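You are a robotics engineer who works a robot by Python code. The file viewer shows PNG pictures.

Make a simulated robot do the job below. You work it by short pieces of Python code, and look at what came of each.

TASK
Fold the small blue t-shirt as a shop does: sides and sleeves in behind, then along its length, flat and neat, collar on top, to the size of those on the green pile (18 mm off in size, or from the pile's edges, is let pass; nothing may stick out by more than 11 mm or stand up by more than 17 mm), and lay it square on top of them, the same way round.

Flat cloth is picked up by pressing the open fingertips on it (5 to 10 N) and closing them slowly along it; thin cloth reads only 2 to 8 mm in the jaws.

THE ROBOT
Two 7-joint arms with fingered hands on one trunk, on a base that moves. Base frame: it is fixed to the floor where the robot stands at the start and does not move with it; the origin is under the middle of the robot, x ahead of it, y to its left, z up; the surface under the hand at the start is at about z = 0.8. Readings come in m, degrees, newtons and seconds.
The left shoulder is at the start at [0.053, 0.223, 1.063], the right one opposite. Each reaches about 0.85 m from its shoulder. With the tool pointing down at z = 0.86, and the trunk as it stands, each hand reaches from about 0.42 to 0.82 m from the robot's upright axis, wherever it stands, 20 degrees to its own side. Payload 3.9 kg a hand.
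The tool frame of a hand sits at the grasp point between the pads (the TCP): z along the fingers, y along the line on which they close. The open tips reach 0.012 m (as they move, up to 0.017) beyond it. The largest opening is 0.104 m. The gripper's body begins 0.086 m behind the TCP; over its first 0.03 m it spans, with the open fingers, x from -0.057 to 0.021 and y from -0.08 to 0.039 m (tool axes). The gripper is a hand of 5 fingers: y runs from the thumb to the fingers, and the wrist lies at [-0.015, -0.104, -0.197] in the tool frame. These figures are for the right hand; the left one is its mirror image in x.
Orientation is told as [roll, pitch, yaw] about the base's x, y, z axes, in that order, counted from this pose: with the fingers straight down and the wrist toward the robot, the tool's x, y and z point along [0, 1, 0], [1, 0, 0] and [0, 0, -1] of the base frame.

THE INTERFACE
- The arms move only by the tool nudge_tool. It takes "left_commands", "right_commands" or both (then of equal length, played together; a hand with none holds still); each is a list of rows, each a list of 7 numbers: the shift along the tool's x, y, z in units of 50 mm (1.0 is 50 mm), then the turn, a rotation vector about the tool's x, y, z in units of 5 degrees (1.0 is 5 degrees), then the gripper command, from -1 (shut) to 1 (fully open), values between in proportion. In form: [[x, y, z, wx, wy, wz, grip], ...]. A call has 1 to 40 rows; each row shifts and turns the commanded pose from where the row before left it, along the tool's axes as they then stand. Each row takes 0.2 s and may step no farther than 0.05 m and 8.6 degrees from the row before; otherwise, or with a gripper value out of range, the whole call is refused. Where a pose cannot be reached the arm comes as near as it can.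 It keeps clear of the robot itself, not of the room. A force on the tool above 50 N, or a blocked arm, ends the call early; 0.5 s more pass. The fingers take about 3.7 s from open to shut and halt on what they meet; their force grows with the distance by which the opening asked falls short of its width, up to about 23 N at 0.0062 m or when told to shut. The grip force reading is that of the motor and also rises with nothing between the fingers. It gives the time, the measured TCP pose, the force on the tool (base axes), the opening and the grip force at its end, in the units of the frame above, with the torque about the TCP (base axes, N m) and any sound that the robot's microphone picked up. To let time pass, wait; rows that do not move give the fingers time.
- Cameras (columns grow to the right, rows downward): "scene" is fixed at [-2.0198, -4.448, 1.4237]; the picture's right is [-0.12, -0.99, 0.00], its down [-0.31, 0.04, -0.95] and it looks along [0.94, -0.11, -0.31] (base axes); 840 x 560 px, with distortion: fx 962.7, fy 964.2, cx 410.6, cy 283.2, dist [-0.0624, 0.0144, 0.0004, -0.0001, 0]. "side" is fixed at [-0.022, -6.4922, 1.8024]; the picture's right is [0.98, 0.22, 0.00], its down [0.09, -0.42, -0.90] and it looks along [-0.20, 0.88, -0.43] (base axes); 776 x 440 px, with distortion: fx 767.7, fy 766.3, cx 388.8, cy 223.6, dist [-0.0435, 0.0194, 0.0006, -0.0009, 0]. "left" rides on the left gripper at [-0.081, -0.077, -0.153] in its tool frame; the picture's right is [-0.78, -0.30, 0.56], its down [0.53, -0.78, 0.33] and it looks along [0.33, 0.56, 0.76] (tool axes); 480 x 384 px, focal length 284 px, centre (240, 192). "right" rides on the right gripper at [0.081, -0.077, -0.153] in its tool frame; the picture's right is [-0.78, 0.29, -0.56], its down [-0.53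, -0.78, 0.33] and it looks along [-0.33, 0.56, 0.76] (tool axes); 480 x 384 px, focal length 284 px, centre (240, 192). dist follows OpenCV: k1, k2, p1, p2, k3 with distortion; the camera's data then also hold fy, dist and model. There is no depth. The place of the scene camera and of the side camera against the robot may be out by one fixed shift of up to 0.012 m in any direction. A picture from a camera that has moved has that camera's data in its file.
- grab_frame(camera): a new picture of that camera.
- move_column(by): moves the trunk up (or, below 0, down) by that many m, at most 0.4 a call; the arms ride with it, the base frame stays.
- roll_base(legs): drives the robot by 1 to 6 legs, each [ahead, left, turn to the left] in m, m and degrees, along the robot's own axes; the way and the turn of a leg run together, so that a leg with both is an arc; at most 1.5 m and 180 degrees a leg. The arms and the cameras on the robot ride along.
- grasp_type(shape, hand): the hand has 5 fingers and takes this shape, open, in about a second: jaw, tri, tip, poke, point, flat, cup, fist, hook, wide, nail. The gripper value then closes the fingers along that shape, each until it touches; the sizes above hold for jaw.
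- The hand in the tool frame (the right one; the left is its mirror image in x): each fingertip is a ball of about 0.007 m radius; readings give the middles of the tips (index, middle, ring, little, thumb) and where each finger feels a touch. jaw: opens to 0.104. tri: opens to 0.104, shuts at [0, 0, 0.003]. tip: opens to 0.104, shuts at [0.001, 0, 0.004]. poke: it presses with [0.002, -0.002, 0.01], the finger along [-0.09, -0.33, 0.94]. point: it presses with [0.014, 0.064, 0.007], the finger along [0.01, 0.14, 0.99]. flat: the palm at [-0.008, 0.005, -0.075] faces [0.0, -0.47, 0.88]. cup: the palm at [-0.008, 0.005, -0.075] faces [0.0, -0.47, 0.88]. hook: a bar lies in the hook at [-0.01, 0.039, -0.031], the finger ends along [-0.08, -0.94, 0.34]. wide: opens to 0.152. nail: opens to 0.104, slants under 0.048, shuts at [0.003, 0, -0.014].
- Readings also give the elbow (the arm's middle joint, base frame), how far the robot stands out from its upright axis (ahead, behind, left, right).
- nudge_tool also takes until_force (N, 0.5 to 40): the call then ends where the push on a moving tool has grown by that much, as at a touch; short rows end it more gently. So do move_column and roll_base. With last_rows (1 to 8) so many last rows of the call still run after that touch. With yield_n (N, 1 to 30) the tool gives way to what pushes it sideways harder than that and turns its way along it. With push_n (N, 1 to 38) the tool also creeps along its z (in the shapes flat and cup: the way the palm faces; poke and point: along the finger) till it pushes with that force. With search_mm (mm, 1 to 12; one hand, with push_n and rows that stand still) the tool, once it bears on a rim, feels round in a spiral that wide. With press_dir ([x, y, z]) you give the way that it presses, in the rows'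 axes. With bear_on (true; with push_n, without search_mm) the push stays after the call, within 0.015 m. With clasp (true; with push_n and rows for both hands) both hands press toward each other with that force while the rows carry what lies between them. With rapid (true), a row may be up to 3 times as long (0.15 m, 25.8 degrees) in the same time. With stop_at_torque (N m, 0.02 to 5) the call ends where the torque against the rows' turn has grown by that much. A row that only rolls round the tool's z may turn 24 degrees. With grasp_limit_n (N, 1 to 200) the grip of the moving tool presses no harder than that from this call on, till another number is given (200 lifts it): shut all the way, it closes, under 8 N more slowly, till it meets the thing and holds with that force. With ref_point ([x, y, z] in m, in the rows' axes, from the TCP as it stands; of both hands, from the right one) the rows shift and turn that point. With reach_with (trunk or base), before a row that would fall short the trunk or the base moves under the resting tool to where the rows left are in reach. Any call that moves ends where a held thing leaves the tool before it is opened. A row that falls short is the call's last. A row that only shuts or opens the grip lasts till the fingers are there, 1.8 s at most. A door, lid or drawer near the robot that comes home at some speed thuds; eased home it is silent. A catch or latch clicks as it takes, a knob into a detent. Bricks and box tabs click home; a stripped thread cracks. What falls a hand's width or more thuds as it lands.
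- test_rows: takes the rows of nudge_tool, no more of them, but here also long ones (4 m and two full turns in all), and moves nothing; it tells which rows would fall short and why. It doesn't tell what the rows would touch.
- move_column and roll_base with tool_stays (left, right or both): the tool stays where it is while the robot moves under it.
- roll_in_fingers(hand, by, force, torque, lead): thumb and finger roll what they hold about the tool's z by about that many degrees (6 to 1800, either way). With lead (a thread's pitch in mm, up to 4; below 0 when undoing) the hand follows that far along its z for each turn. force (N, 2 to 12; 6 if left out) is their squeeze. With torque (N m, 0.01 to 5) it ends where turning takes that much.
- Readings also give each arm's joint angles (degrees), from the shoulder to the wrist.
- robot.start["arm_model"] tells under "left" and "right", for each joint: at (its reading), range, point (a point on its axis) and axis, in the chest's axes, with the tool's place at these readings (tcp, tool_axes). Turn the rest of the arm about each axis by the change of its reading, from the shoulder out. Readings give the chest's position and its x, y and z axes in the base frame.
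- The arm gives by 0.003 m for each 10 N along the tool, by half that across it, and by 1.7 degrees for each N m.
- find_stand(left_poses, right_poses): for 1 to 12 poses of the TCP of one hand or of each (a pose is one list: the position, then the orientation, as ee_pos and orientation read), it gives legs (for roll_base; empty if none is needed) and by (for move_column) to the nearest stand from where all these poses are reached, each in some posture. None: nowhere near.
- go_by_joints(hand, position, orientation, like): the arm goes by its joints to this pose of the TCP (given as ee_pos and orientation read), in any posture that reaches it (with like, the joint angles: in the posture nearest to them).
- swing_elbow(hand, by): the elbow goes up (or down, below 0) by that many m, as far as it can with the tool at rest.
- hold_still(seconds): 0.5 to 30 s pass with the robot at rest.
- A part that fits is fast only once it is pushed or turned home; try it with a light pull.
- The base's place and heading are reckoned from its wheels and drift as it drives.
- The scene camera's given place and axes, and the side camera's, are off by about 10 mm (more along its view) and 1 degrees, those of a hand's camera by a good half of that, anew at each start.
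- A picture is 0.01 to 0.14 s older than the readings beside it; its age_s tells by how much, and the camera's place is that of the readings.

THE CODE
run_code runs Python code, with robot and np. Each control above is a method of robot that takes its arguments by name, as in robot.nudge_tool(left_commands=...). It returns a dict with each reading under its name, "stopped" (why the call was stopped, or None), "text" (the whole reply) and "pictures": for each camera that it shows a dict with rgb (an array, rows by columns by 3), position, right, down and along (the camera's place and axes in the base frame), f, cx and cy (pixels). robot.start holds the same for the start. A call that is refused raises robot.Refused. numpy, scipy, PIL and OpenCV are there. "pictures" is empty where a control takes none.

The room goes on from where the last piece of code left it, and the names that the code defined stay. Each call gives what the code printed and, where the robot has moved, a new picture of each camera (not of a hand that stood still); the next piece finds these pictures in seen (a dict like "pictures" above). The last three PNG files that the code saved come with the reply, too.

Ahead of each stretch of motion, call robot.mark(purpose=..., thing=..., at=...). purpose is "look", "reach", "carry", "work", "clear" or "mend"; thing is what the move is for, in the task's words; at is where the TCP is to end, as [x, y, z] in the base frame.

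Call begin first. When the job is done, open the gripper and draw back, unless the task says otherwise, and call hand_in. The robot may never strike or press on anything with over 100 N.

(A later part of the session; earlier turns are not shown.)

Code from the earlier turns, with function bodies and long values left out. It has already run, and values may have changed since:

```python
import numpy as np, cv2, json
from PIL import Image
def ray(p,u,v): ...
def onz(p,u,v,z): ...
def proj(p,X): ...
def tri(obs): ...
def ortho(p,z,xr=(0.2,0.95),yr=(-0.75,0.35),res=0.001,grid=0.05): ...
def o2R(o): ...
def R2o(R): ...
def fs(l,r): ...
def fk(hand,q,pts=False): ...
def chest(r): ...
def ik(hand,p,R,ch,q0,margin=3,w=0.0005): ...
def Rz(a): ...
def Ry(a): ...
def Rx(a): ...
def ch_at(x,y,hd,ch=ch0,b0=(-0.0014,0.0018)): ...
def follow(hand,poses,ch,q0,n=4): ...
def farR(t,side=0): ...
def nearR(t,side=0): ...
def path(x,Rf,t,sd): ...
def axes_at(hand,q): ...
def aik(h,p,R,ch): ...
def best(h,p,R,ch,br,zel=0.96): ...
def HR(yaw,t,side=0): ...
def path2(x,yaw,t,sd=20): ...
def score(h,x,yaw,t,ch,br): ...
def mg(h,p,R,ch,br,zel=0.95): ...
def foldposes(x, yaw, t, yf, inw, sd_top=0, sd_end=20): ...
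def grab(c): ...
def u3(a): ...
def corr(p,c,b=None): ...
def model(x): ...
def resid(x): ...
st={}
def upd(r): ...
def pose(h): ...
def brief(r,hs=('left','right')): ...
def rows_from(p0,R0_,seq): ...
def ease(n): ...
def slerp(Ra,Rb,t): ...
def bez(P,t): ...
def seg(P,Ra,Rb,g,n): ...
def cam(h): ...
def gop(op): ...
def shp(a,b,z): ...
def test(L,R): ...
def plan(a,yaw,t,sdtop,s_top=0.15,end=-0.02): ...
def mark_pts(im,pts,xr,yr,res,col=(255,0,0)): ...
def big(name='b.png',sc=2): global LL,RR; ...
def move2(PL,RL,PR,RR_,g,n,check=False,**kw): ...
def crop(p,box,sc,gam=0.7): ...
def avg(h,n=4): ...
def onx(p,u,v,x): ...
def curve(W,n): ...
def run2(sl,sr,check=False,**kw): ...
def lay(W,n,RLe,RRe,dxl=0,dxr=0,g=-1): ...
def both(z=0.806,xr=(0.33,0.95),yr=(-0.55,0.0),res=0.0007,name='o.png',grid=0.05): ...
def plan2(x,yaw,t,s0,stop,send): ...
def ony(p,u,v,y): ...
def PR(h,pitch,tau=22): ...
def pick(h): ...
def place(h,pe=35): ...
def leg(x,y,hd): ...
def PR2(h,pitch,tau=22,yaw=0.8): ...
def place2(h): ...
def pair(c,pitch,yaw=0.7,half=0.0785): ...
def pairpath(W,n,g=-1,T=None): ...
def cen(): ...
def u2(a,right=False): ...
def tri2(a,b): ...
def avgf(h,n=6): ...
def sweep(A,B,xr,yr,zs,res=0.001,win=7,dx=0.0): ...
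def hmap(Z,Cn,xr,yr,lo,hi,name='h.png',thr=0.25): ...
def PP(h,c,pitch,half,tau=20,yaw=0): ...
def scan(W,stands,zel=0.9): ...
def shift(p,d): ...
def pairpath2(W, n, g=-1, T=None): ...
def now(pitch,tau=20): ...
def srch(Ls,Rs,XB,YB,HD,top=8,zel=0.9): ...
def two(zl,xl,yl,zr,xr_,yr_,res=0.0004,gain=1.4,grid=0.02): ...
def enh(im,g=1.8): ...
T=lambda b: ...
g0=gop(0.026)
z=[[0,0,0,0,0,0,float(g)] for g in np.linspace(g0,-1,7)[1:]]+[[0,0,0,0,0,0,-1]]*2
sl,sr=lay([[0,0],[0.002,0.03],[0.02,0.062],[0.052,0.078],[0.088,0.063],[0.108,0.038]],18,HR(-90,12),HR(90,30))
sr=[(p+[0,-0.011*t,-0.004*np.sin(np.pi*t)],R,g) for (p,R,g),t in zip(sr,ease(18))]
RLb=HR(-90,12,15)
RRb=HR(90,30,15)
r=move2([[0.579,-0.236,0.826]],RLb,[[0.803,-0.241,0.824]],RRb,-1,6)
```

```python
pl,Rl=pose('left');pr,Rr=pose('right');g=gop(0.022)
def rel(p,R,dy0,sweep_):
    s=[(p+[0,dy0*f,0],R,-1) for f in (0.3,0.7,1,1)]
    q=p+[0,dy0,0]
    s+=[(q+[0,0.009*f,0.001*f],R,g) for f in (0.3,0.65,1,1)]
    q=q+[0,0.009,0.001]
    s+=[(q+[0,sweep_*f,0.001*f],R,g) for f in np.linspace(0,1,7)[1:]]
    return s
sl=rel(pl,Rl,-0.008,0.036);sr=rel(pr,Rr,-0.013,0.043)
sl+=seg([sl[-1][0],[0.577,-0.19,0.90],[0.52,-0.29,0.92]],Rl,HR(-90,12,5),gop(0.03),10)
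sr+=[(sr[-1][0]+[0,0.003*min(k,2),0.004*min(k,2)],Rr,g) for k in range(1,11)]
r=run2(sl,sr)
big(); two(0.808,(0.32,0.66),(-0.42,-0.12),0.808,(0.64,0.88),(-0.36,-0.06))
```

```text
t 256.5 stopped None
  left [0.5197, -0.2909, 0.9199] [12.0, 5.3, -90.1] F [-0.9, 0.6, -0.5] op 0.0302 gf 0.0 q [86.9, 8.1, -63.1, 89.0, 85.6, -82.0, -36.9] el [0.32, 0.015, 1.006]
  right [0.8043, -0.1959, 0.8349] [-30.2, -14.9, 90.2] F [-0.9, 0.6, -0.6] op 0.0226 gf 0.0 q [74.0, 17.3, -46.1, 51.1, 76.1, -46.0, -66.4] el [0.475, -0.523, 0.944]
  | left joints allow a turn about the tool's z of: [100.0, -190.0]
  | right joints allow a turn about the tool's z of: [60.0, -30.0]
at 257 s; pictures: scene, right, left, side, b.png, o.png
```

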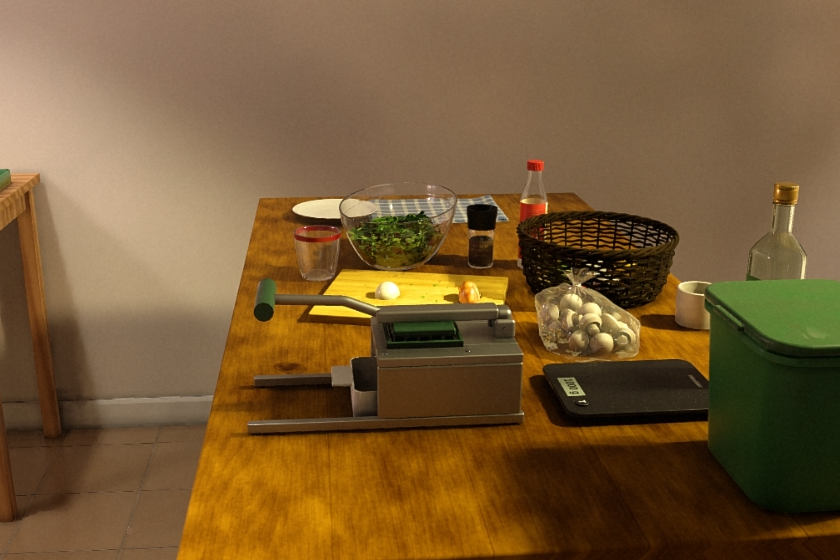

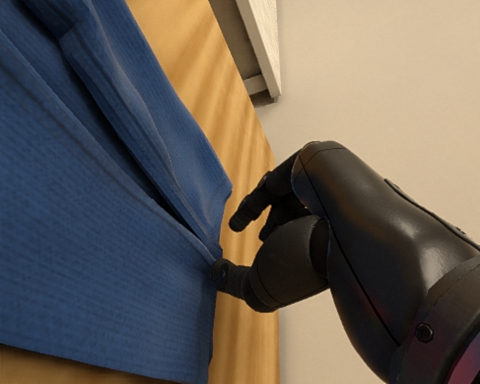

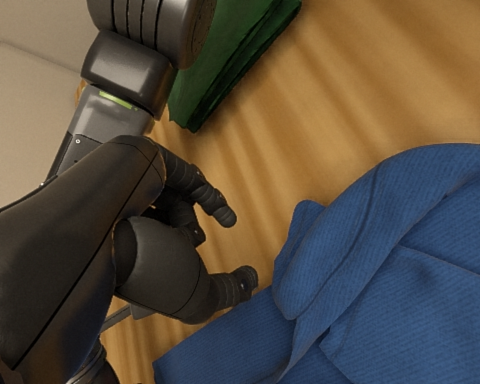

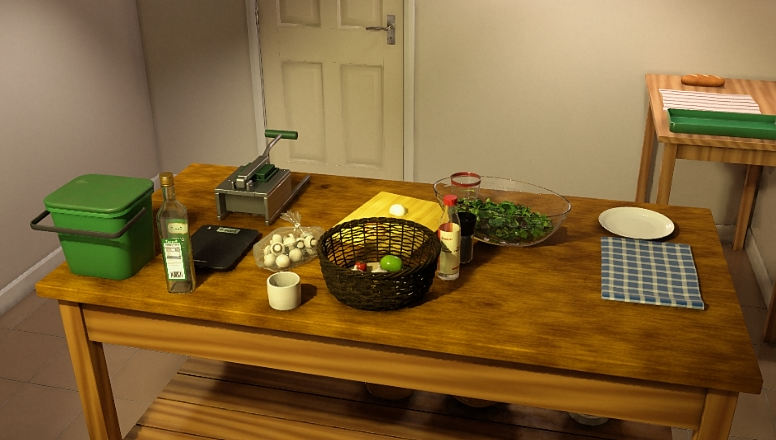

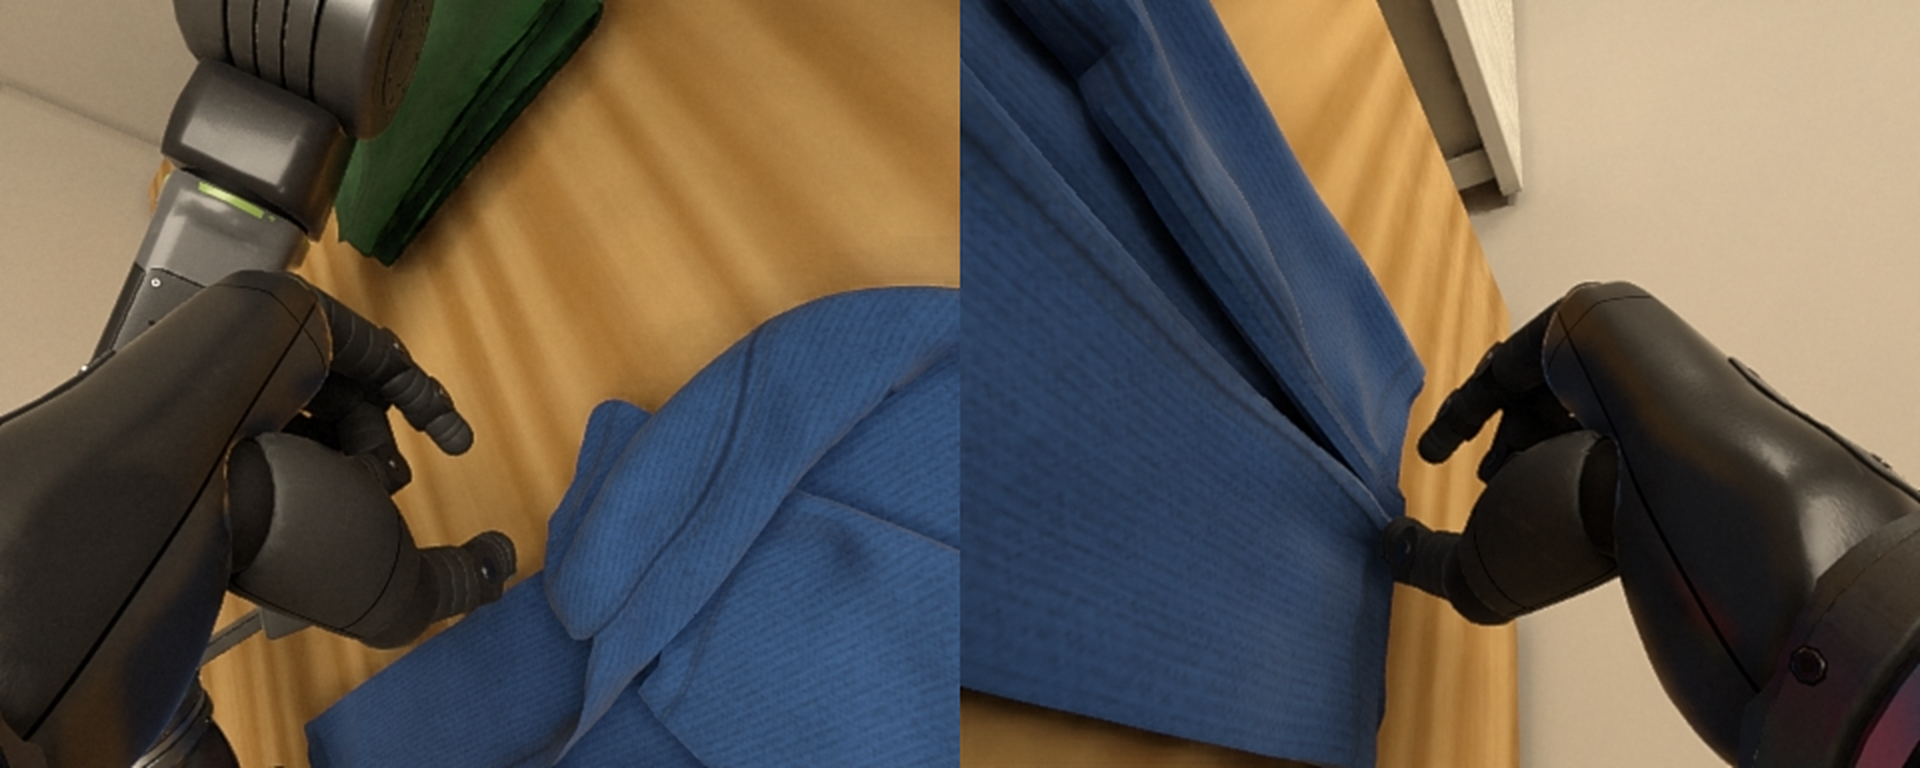

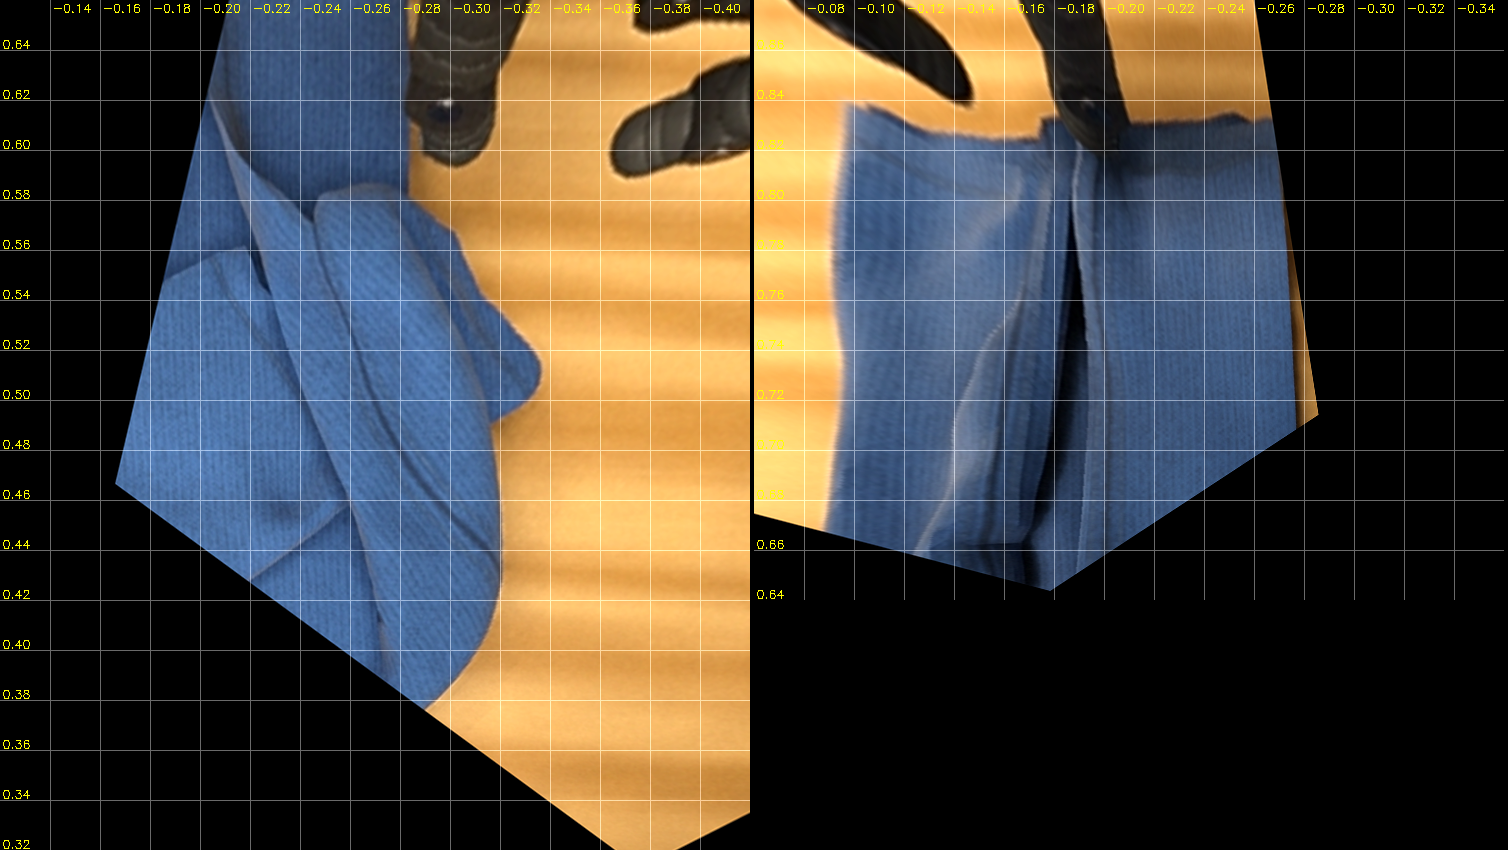

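```python
c=chest(st)
for t in (0,10,20):
  for yw in (0,-20):
    print(t,yw,'start',[mg('left',[0.511,-0.32,0.813],HR(yw,t,s),c,-1,0.9) for s in (-10,0,10,20)],'end',[mg('left',[0.457,-0.125,0.835],HR(yw,t,s),c,-1,0.88) for s in (-10,-25,-40,-50)])
LA=avg('left',6)
Image.fromarray(enh(LA['rgb'][130:384,230:480],1.9)).resize((1000,1016),Image.BICUBIC).save('z.png')
```

```text
0 0 start [32, 26, 20, -1] end [19, 22, 26, 30]
0 -20 start [37, 31, 25, 19] end [23, 27, 32, 36]
10 0 start [33, 27, 21, -1] end [13, 16, 20, 23]
10 -20 start [32, 33, 27, 22] end [17, 21, 25, 29]
20 0 start [29, 27, 22, 14] end [9, 11, 15, 18]
20 -20 start [28, 30, 29, 24] end [12, 16, 20, 24]
at 257 s; pictures: z.png
```

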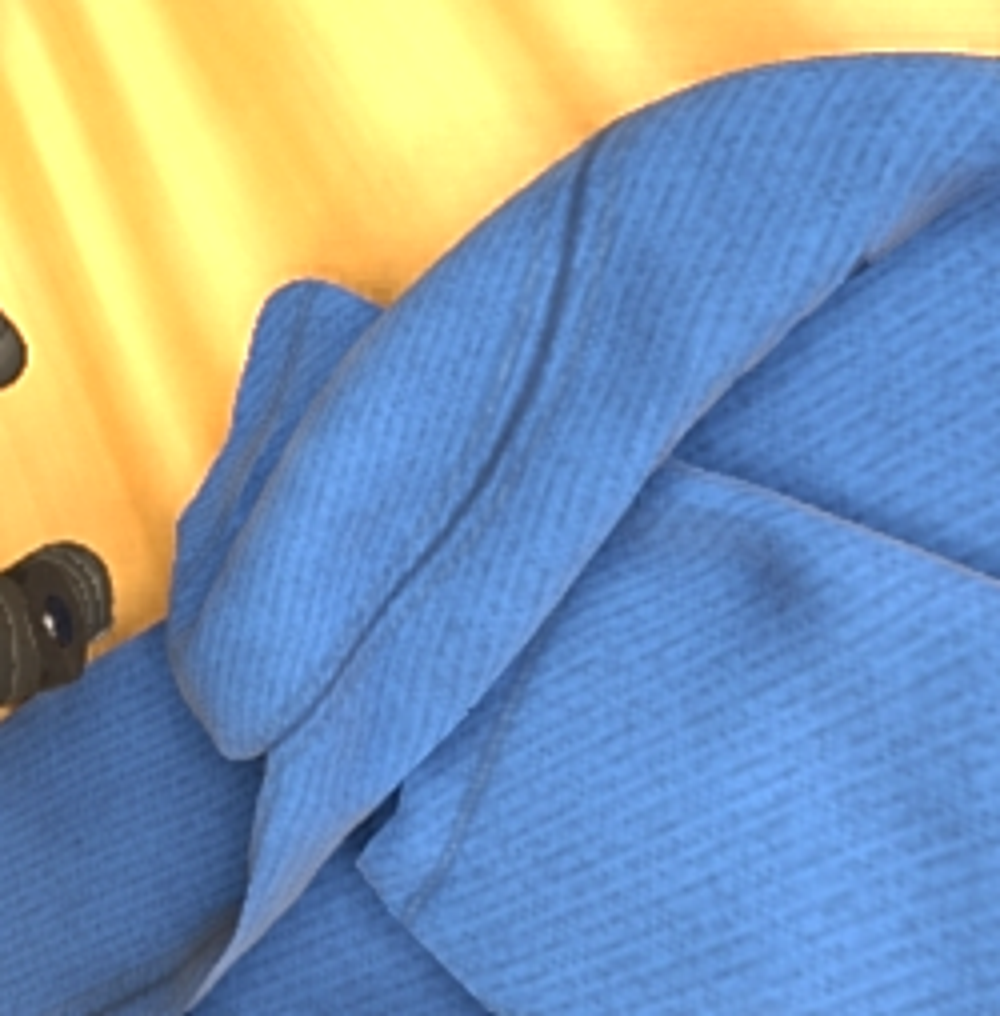

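```python
robot.mark(purpose='reach',thing='right sleeve of the blue t-shirt',at=[0.511,-0.321,0.855])
r=move2([[0.512,-0.325,0.91],[0.511,-0.323,0.856]],HR(-5,4,8),[[0.805,-0.19,0.90],[0.77,-0.40,0.99]],HR(45,22,10),gop(0.032),14)
if r:
    big(); two(0.807,(0.42,0.62),(-0.40,-0.20),0.808,(0.64,0.88),(-0.36,-0.06),res=0.0003)
```

```text
t 259.8 stopped None
  left [0.5116, -0.3229, 0.8555] [8.1, -3.3, -5.6] F [-0.7, -0.3, -0.1] op 0.0327 gf 0.1 q [80.0, -1.0, -76.2, 103.5, 32.7, -99.9, 62.6] el [0.328, -0.039, 0.963]
  right [0.769, -0.4007, 0.9893] [-8.3, -22.7, 44.7] F [-0.4, 0.4, -0.3] op 0.0312 gf 0.0 q [72.0, 47.1, -35.2, 91.1, 58.8, -63.7, 1.2] el [0.447, -0.689, 0.9741]
  | left joints allow a turn about the tool's z of: [150.0, -70.0]
  | right joints allow a turn about the tool's z of: [100.0, -100.0]
at 260 s; pictures: scene, right, left, side, b.png, o.png
```

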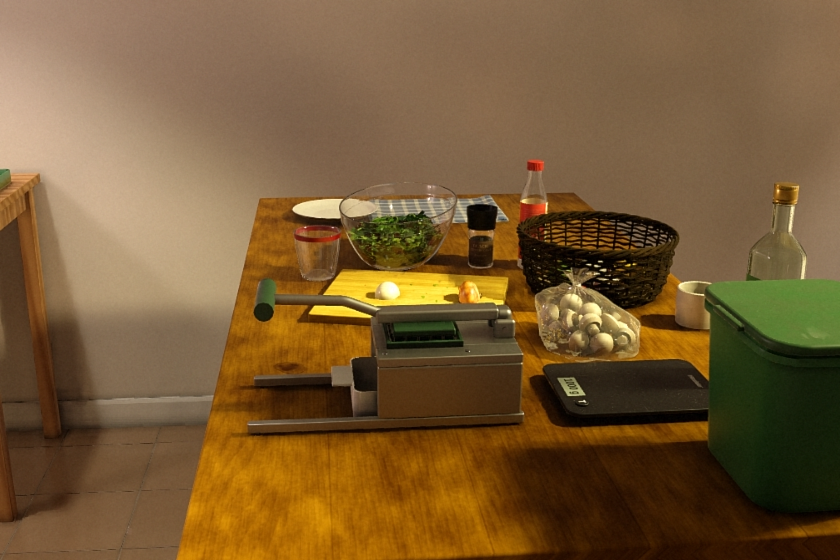

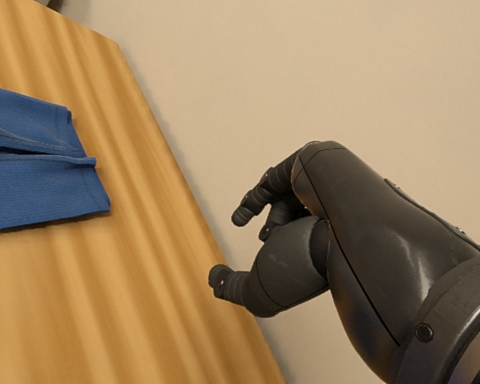

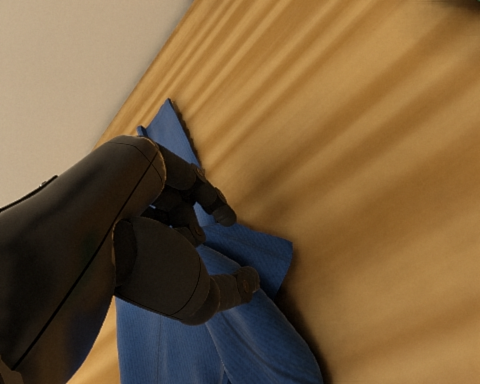

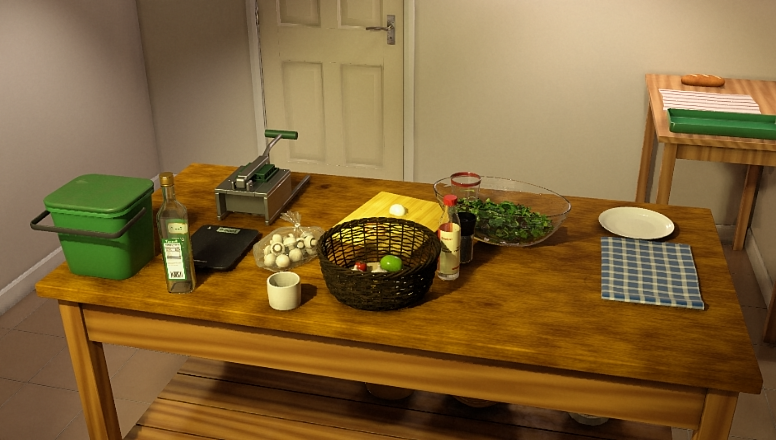

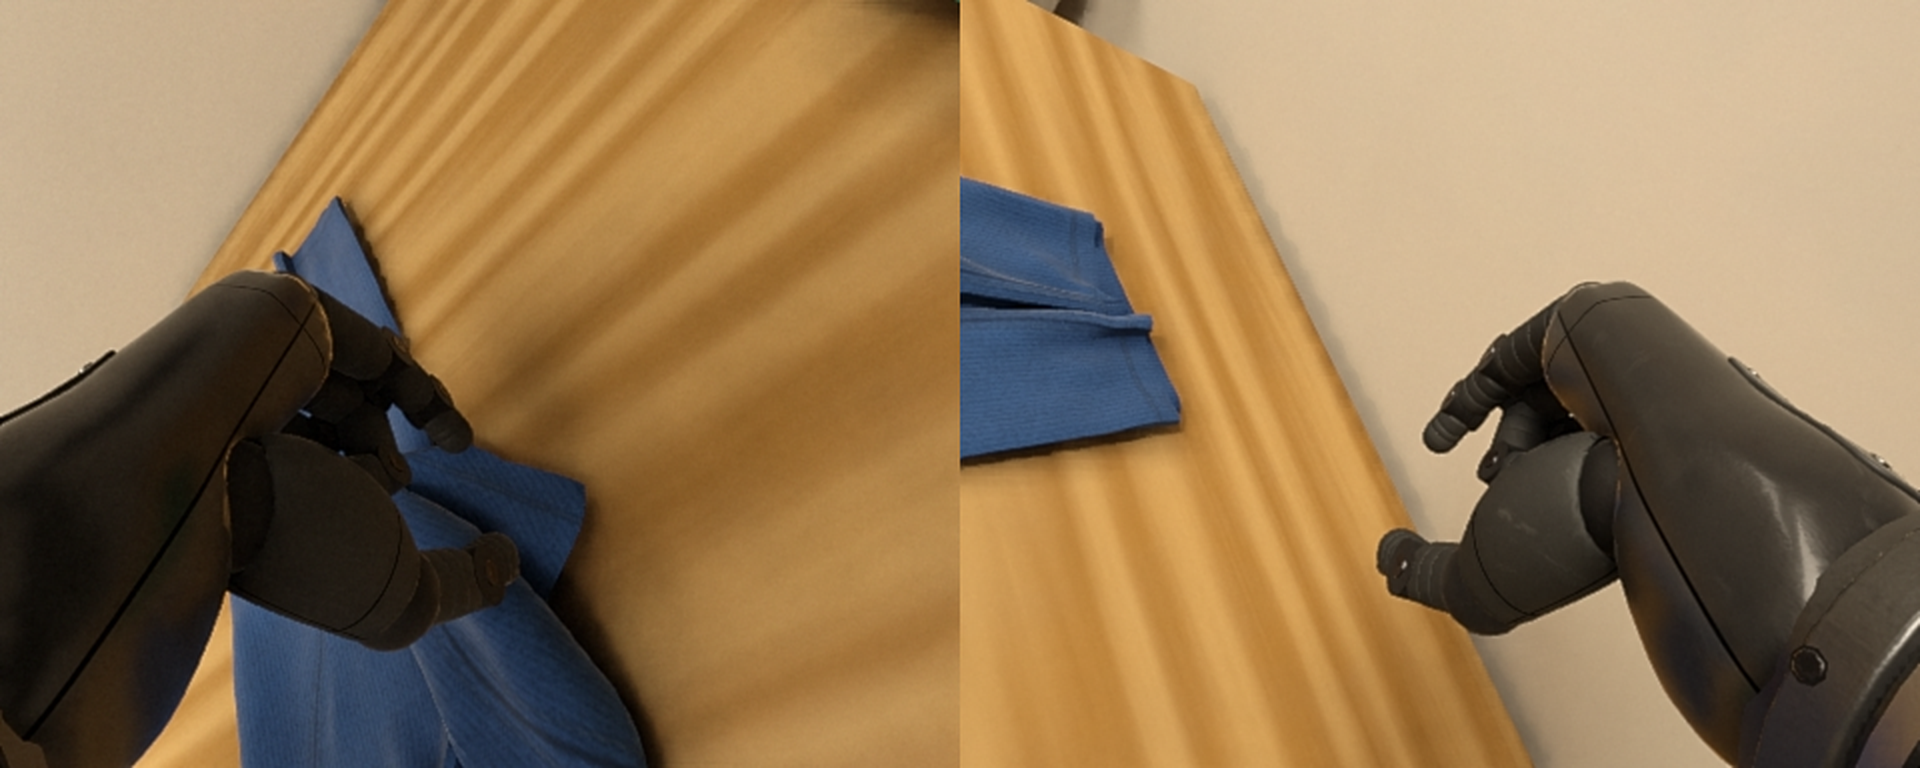

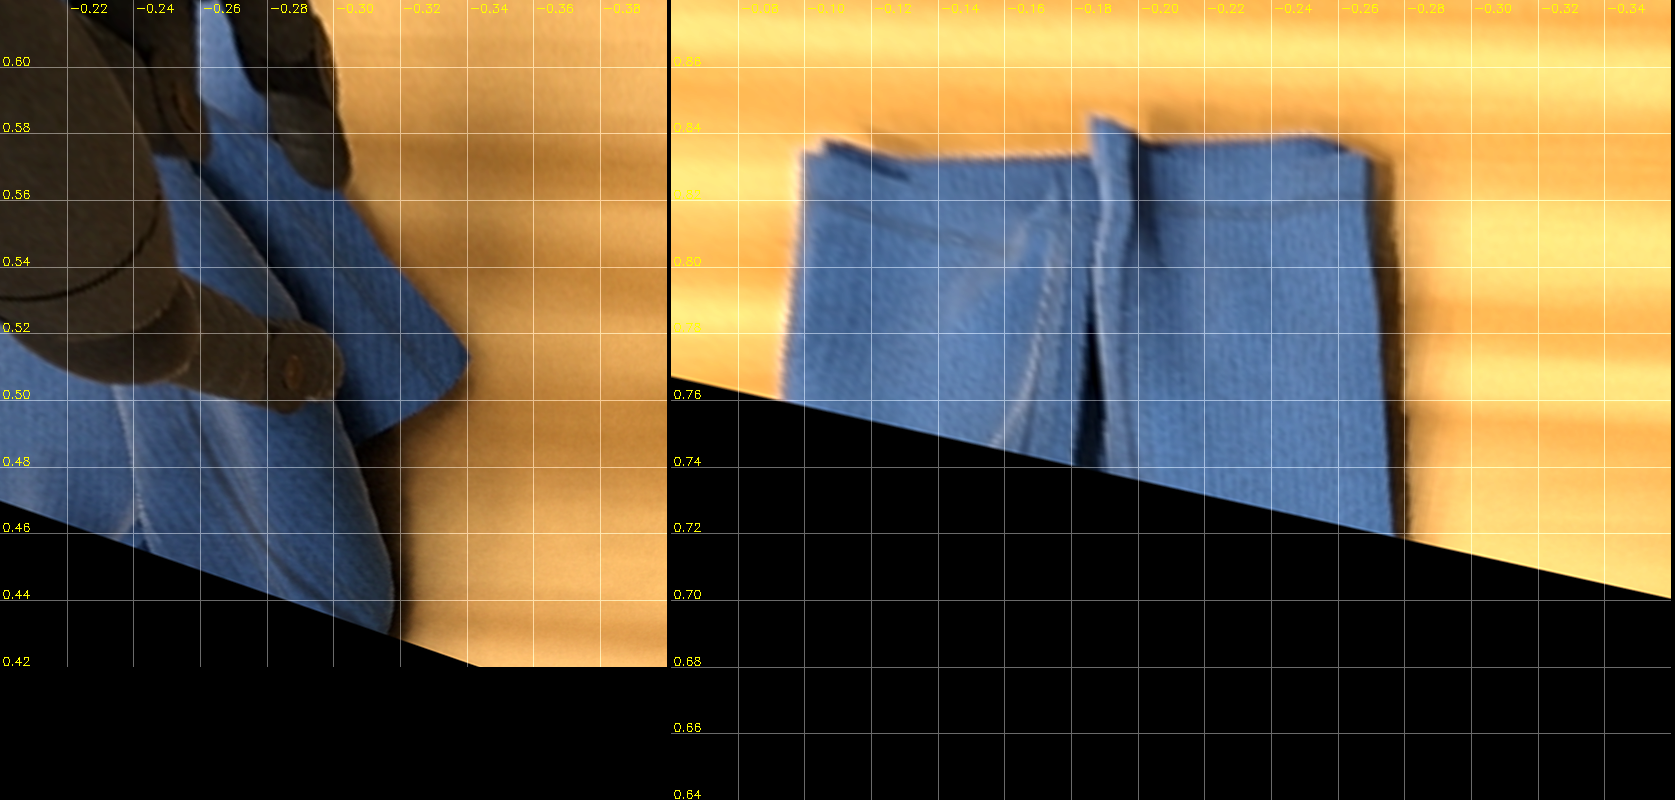

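```python
robot.mark(purpose='work',thing='right sleeve of the blue t-shirt',at=[0.514,-0.32,0.812])
p,R=pose('left');g0=gop(0.032);R5=HR(-5,4,8)
r=robot.nudge_tool(left_commands=rows_from(p,R,seg([p,[0.513,-0.324,0.83],[0.513,-0.3205,0.8145]],R,R5,g0,6)));brief(r)
r=robot.nudge_tool(left_commands=[[0,0,0,0,0,0,g0]]*3,push_n=6);brief(r)
r=robot.nudge_tool(left_commands=[[0,0,0,0,0,0,float(g)] for g in np.linspace(g0,-1,8)[1:]]+[[0,0,0,0,0,0,-1]]*2,push_n=6);brief(r)
LL=cam('left');Image.fromarray(enh(LL['rgb'],1.7)).resize((1200,960),Image.BICUBIC).save('z.png')
```

```text
t 261.5 stopped None
  left [0.5128, -0.3207, 0.8147] [8.1, -3.2, -5.2] F [-0.5, 0.2, -0.3] op 0.0327 gf 0.1 q [76.8, 0.3, -80.5, 102.4, 29.2, -95.8, 64.4] el [0.32, -0.035, 0.946]
  right [0.7695, -0.401, 0.9886] [-8.3, -22.6, 44.7] F [-0.4, 0.4, -0.6] op 0.0312 gf 0.0 q [71.8, 47.1, -35.3, 90.9, 58.7, -63.5, 1.0] el [0.447, -0.689, 0.975]
  | left joints allow a turn about the tool's z of: [150.0, -70.0]
t 262.3 stopped None
  left [0.513, -0.3211, 0.8136] [8.4, -3.1, -5.2] F [-1.4, -1.0, 7.7] op 0.0333 gf 0.1 q [76.7, 0.1, -80.7, 101.9, 29.0, -95.7, 64.1] el [0.32, -0.036, 0.945]
  right [0.769, -0.4014, 0.9895] [-8.4, -22.7, 44.7] F [-0.2, 0.4, -0.5] op 0.0312 gf 0.0 q [71.9, 47.0, -35.3, 90.8, 58.7, -63.5, 1.0] el [0.447, -0.689, 0.975]
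  | left_touch: [-, -, -, -, [-0.0028, -0.0271, 0.012]]
  | left joints allow a turn about the tool's z of: [150.0, -70.0]
t 265.3 stopped None
  left [0.5127, -0.32, 0.8112] [8.5, -3.3, -5.3] F [-1.4, -0.1, 5.7] op 0.0089 gf 22.6 q [76.4, 0.3, -80.9, 102.2, 28.6, -95.6, 64.2] el [0.319, -0.035, 0.943]
  right [0.7692, -0.401, 0.9895] [-8.4, -22.7, 44.7] F [-0.7, 0.4, -0.6] op 0.0312 gf 0.0 q [71.9, 47.0, -35.3, 90.8, 58.8, -63.5, 1.0] el [0.447, -0.689, 0.975]
  | left_touch: [[-0.0041, 0.0102, 0.0108], -, -, -, [-0.0037, -0.0088, 0.0097]]
  | left joints allow a turn about the tool's z of: [150.0, -70.0]
at 265 s; pictures: scene, left, side, z.png
```

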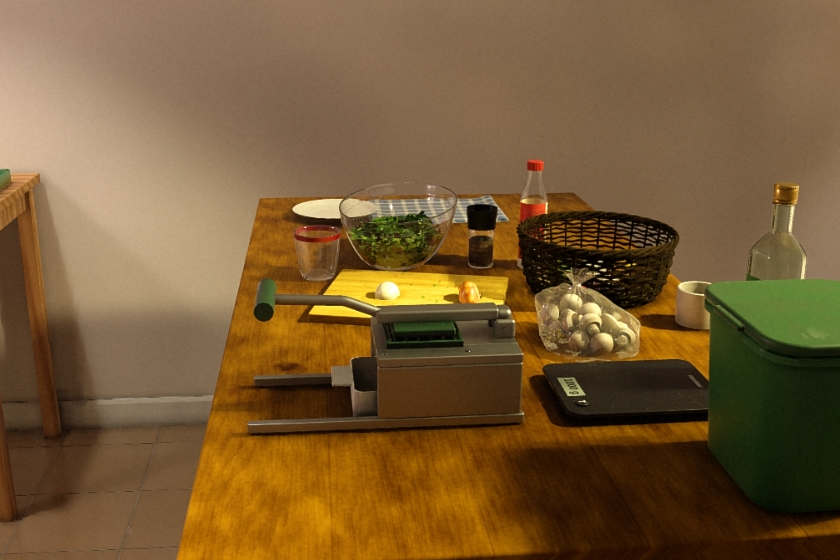

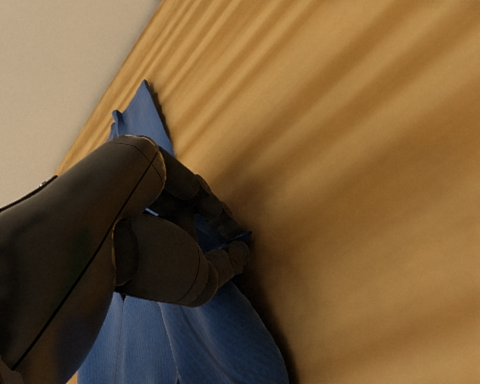

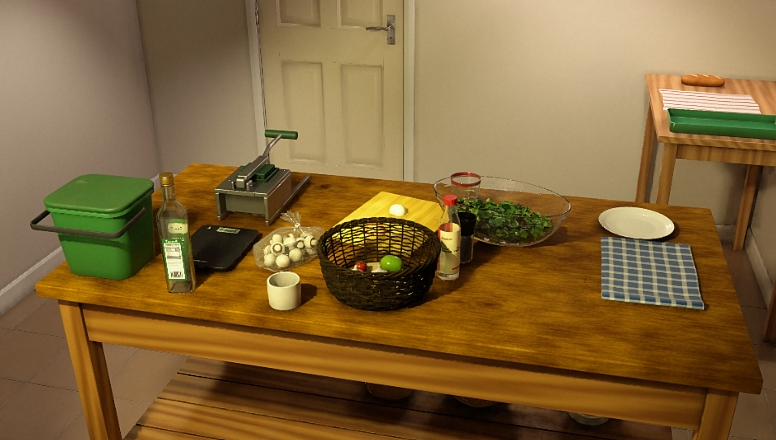

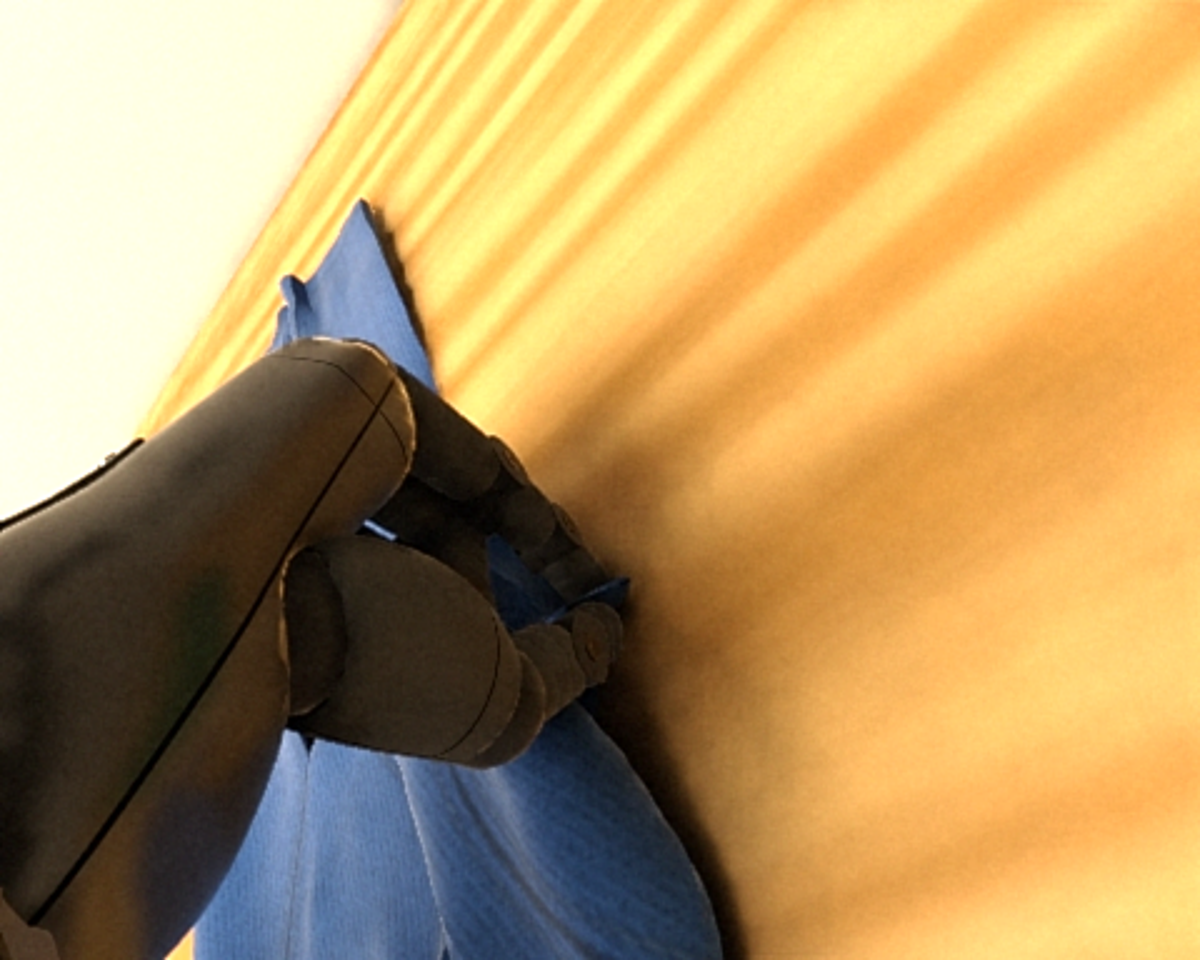

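```python
robot.mark(purpose='work',thing='fold right sleeve of the blue t-shirt',at=[0.461,-0.128,0.835])
p,R=pose('left')
from scipy.interpolate import PchipInterpolator
def path1(W,Ra,Rb,g,n):
    W=np.array(W,float);d=np.r_[0,np.cumsum(np.linalg.norm(np.diff(W,axis=0),axis=1))];T_=ease(n)
    C=PchipInterpolator(d/d[-1],W)(T_);return [(c,slerp(Ra,Rb,t),g) for c,t in zip(C,T_)]
Re=HR(-5,2,-32)
s=path1([p,[0.502,-0.327,0.86],[0.482,-0.295,0.918],[0.468,-0.232,0.938],[0.463,-0.175,0.903],[0.461,-0.143,0.862]],R,Re,-1,22)
t=test(s,None);print(t)
if 'short' not in t:
    r=robot.nudge_tool(left_commands=rows_from(p,R,s));brief(r)
    big(); two(0.81,(0.32,0.66),(-0.36,-0.04),0.808,(0.64,0.88),(-0.36,-0.06))
```

```text
every row is in reach
t 270.1 stopped None
  left [0.4619, -0.1424, 0.8586] [-31.7, -4.4, -3.1] F [1.5, -0.7, -1.2] op 0.007 gf 10.6 q [55.2, 45.9, -47.4, 121.6, 63.4, -60.4, 48.6] el [0.125, 0.1549, 0.909]
  right [0.7692, -0.4004, 0.9894] [-8.4, -22.6, 44.7] F [-0.5, 0.3, -0.4] op 0.0312 gf 0.0 q [71.9, 47.1, -35.2, 90.8, 58.9, -63.5, 0.9] el [0.447, -0.689, 0.974]
  | left joints allow a turn about the tool's z of: [200.0, -130.0]
at 270 s; pictures: scene, left, side, b.png, o.png
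```

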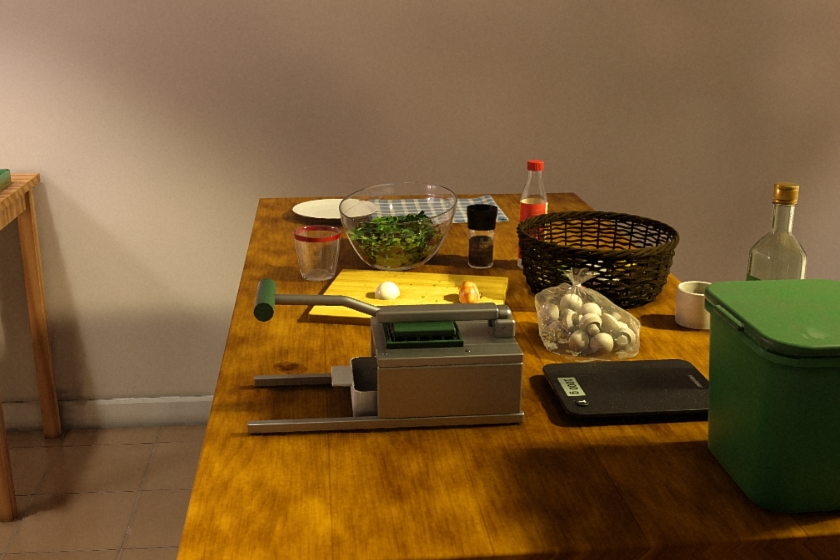

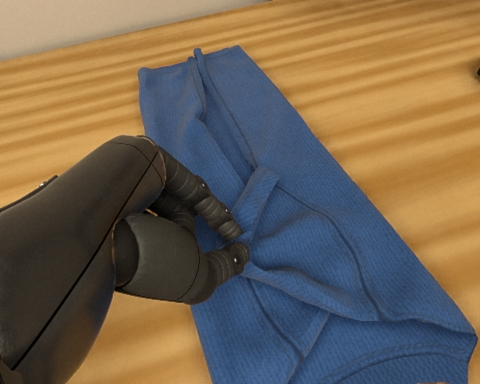

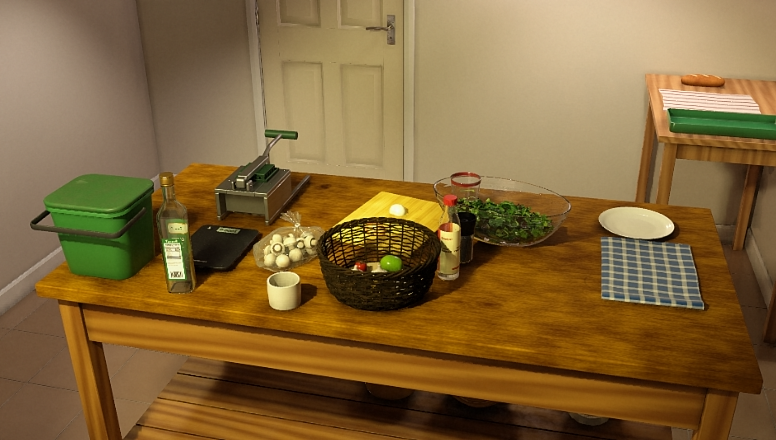

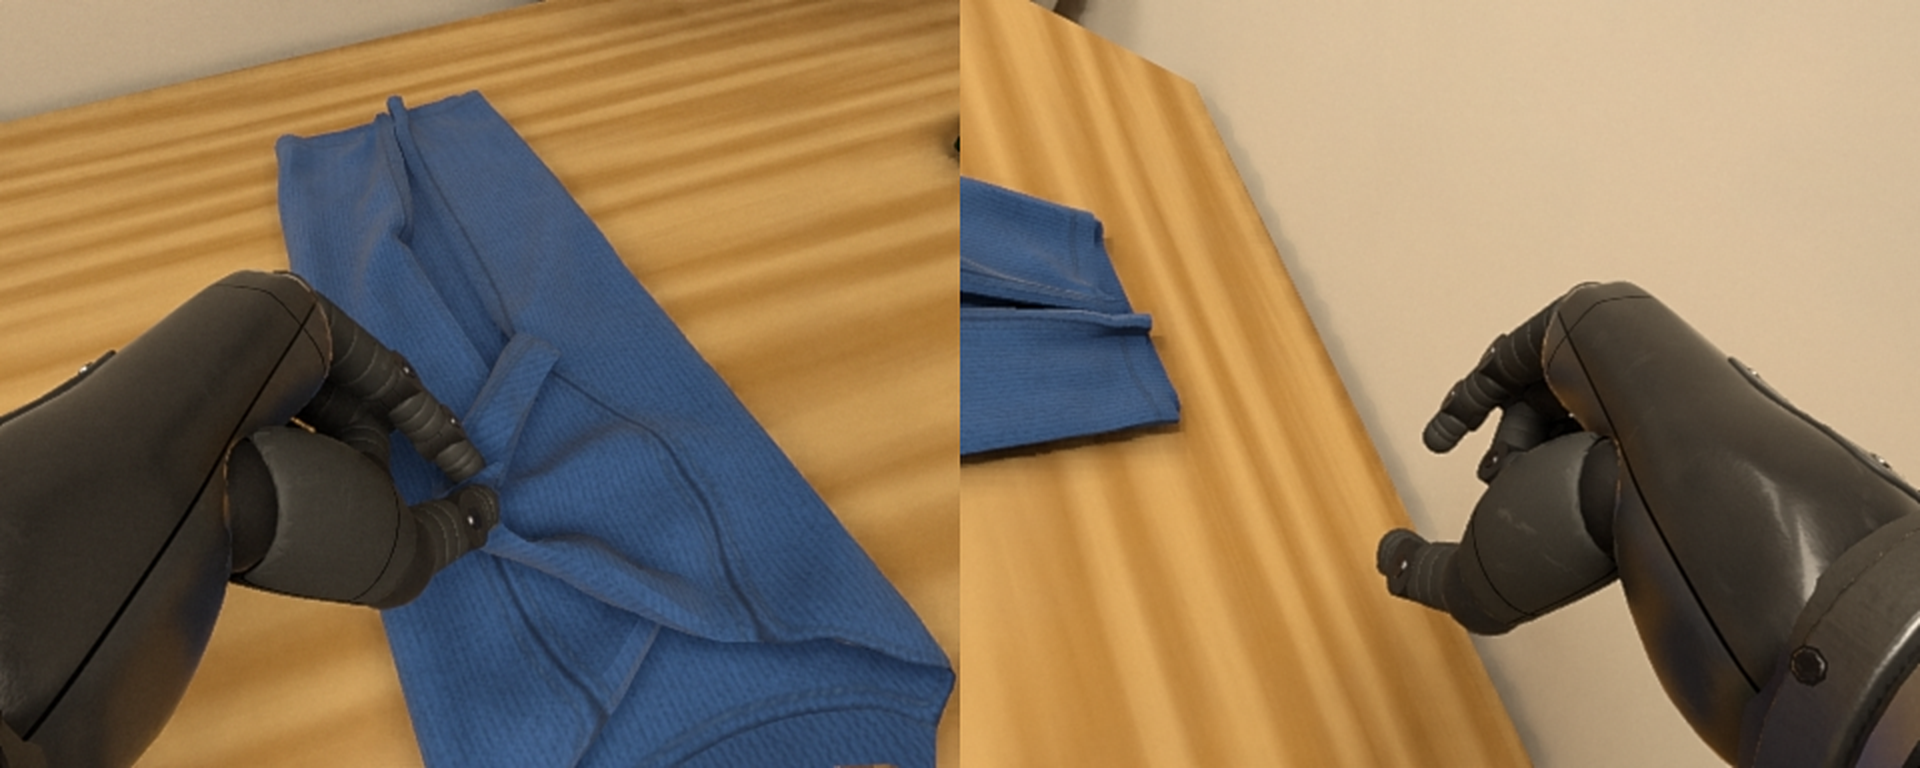

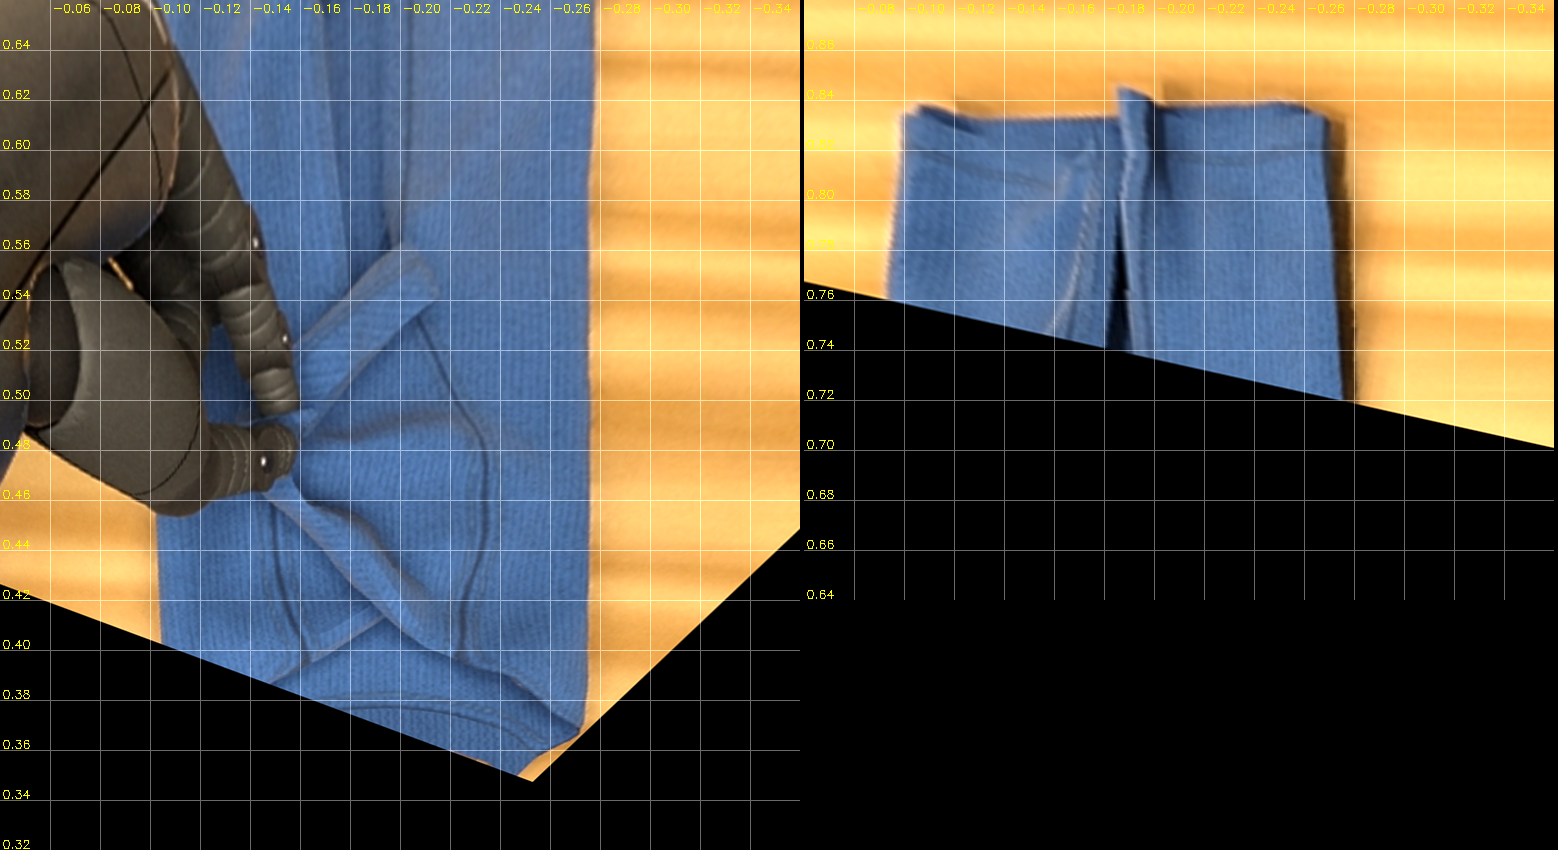

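```python
LA=avg('left',6)
def edges(p,z,xs,yr=(-0.36,-0.04),res=0.0004,xr=(0.32,0.88)):
    im=ortho(p,z,xr,yr,res,0).astype('f4');blue=(im[...,2]>im[...,0]*1.15)&(im[...,2]>25)
    out=[]
    for x in xs:
        i=int((xr[1]-x)/res);j=np.where(blue[i-3:i+4].mean(0)>0.5)[0]
        if len(j): out.append((x,round(yr[1]-j[0]*res,4),round(yr[1]-(j[-1]+1)*res,4),round((j[-1]+1-j[0])*res,4)))
    return out
for e in edges(LA,0.81,np.arange(0.38,0.84,0.03).round(2)): print(e)
print(LA['position'])
Image.fromarray(enh(ortho(LA,0.81,(0.32,0.88),(-0.36,-0.02),0.0005,0.02),1.4)).save('o.png')
```

```text
(np.float64(0.38), np.float64(-0.1648), np.float64(-0.2736), np.float64(0.1088))
(np.float64(0.41), np.float64(-0.1048), np.float64(-0.2744), np.float64(0.1696))
(np.float64(0.44), np.float64(-0.1036), np.float64(-0.2752), np.float64(0.1716))
(np.float64(0.47), np.float64(-0.1544), np.float64(-0.2752), np.float64(0.1208))
(np.float64(0.5), np.float64(-0.1212), np.float64(-0.2752), np.float64(0.154))
(np.float64(0.53), np.float64(-0.1272), np.float64(-0.2744), np.float64(0.1472))
(np.float64(0.56), np.float64(-0.1452), np.float64(-0.2748), np.float64(0.1296))
(np.float64(0.59), np.float64(-0.1324), np.float64(-0.2748), np.float64(0.1424))
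(np.float64(0.62), np.float64(-0.12), np.float64(-0.2768), np.float64(0.1568))
(np.float64(0.65), np.float64(-0.1072), np.float64(-0.2764), np.float64(0.1692))
(np.float64(0.68), np.float64(-0.1008), np.float64(-0.2772), np.float64(0.1764))
(np.float64(0.71), np.float64(-0.1012), np.float64(-0.2768), np.float64(0.1756))
(np.float64(0.74), np.float64(-0.102), np.float64(-0.2764), np.float64(0.1744))
(np.float64(0.77), np.float64(-0.1056), np.float64(-0.2756), np.float64(0.17))
(np.float64(0.8), np.float64(-0.1096), np.float64(-0.274), np.float64(0.1644))
(np.float64(0.83), np.float64(-0.1144), np.float64(-0.2124), np.float64(0.098))
[ 0.37478682 -0.1318067   1.0210502 ]
at 270 s; pictures: o.png
```

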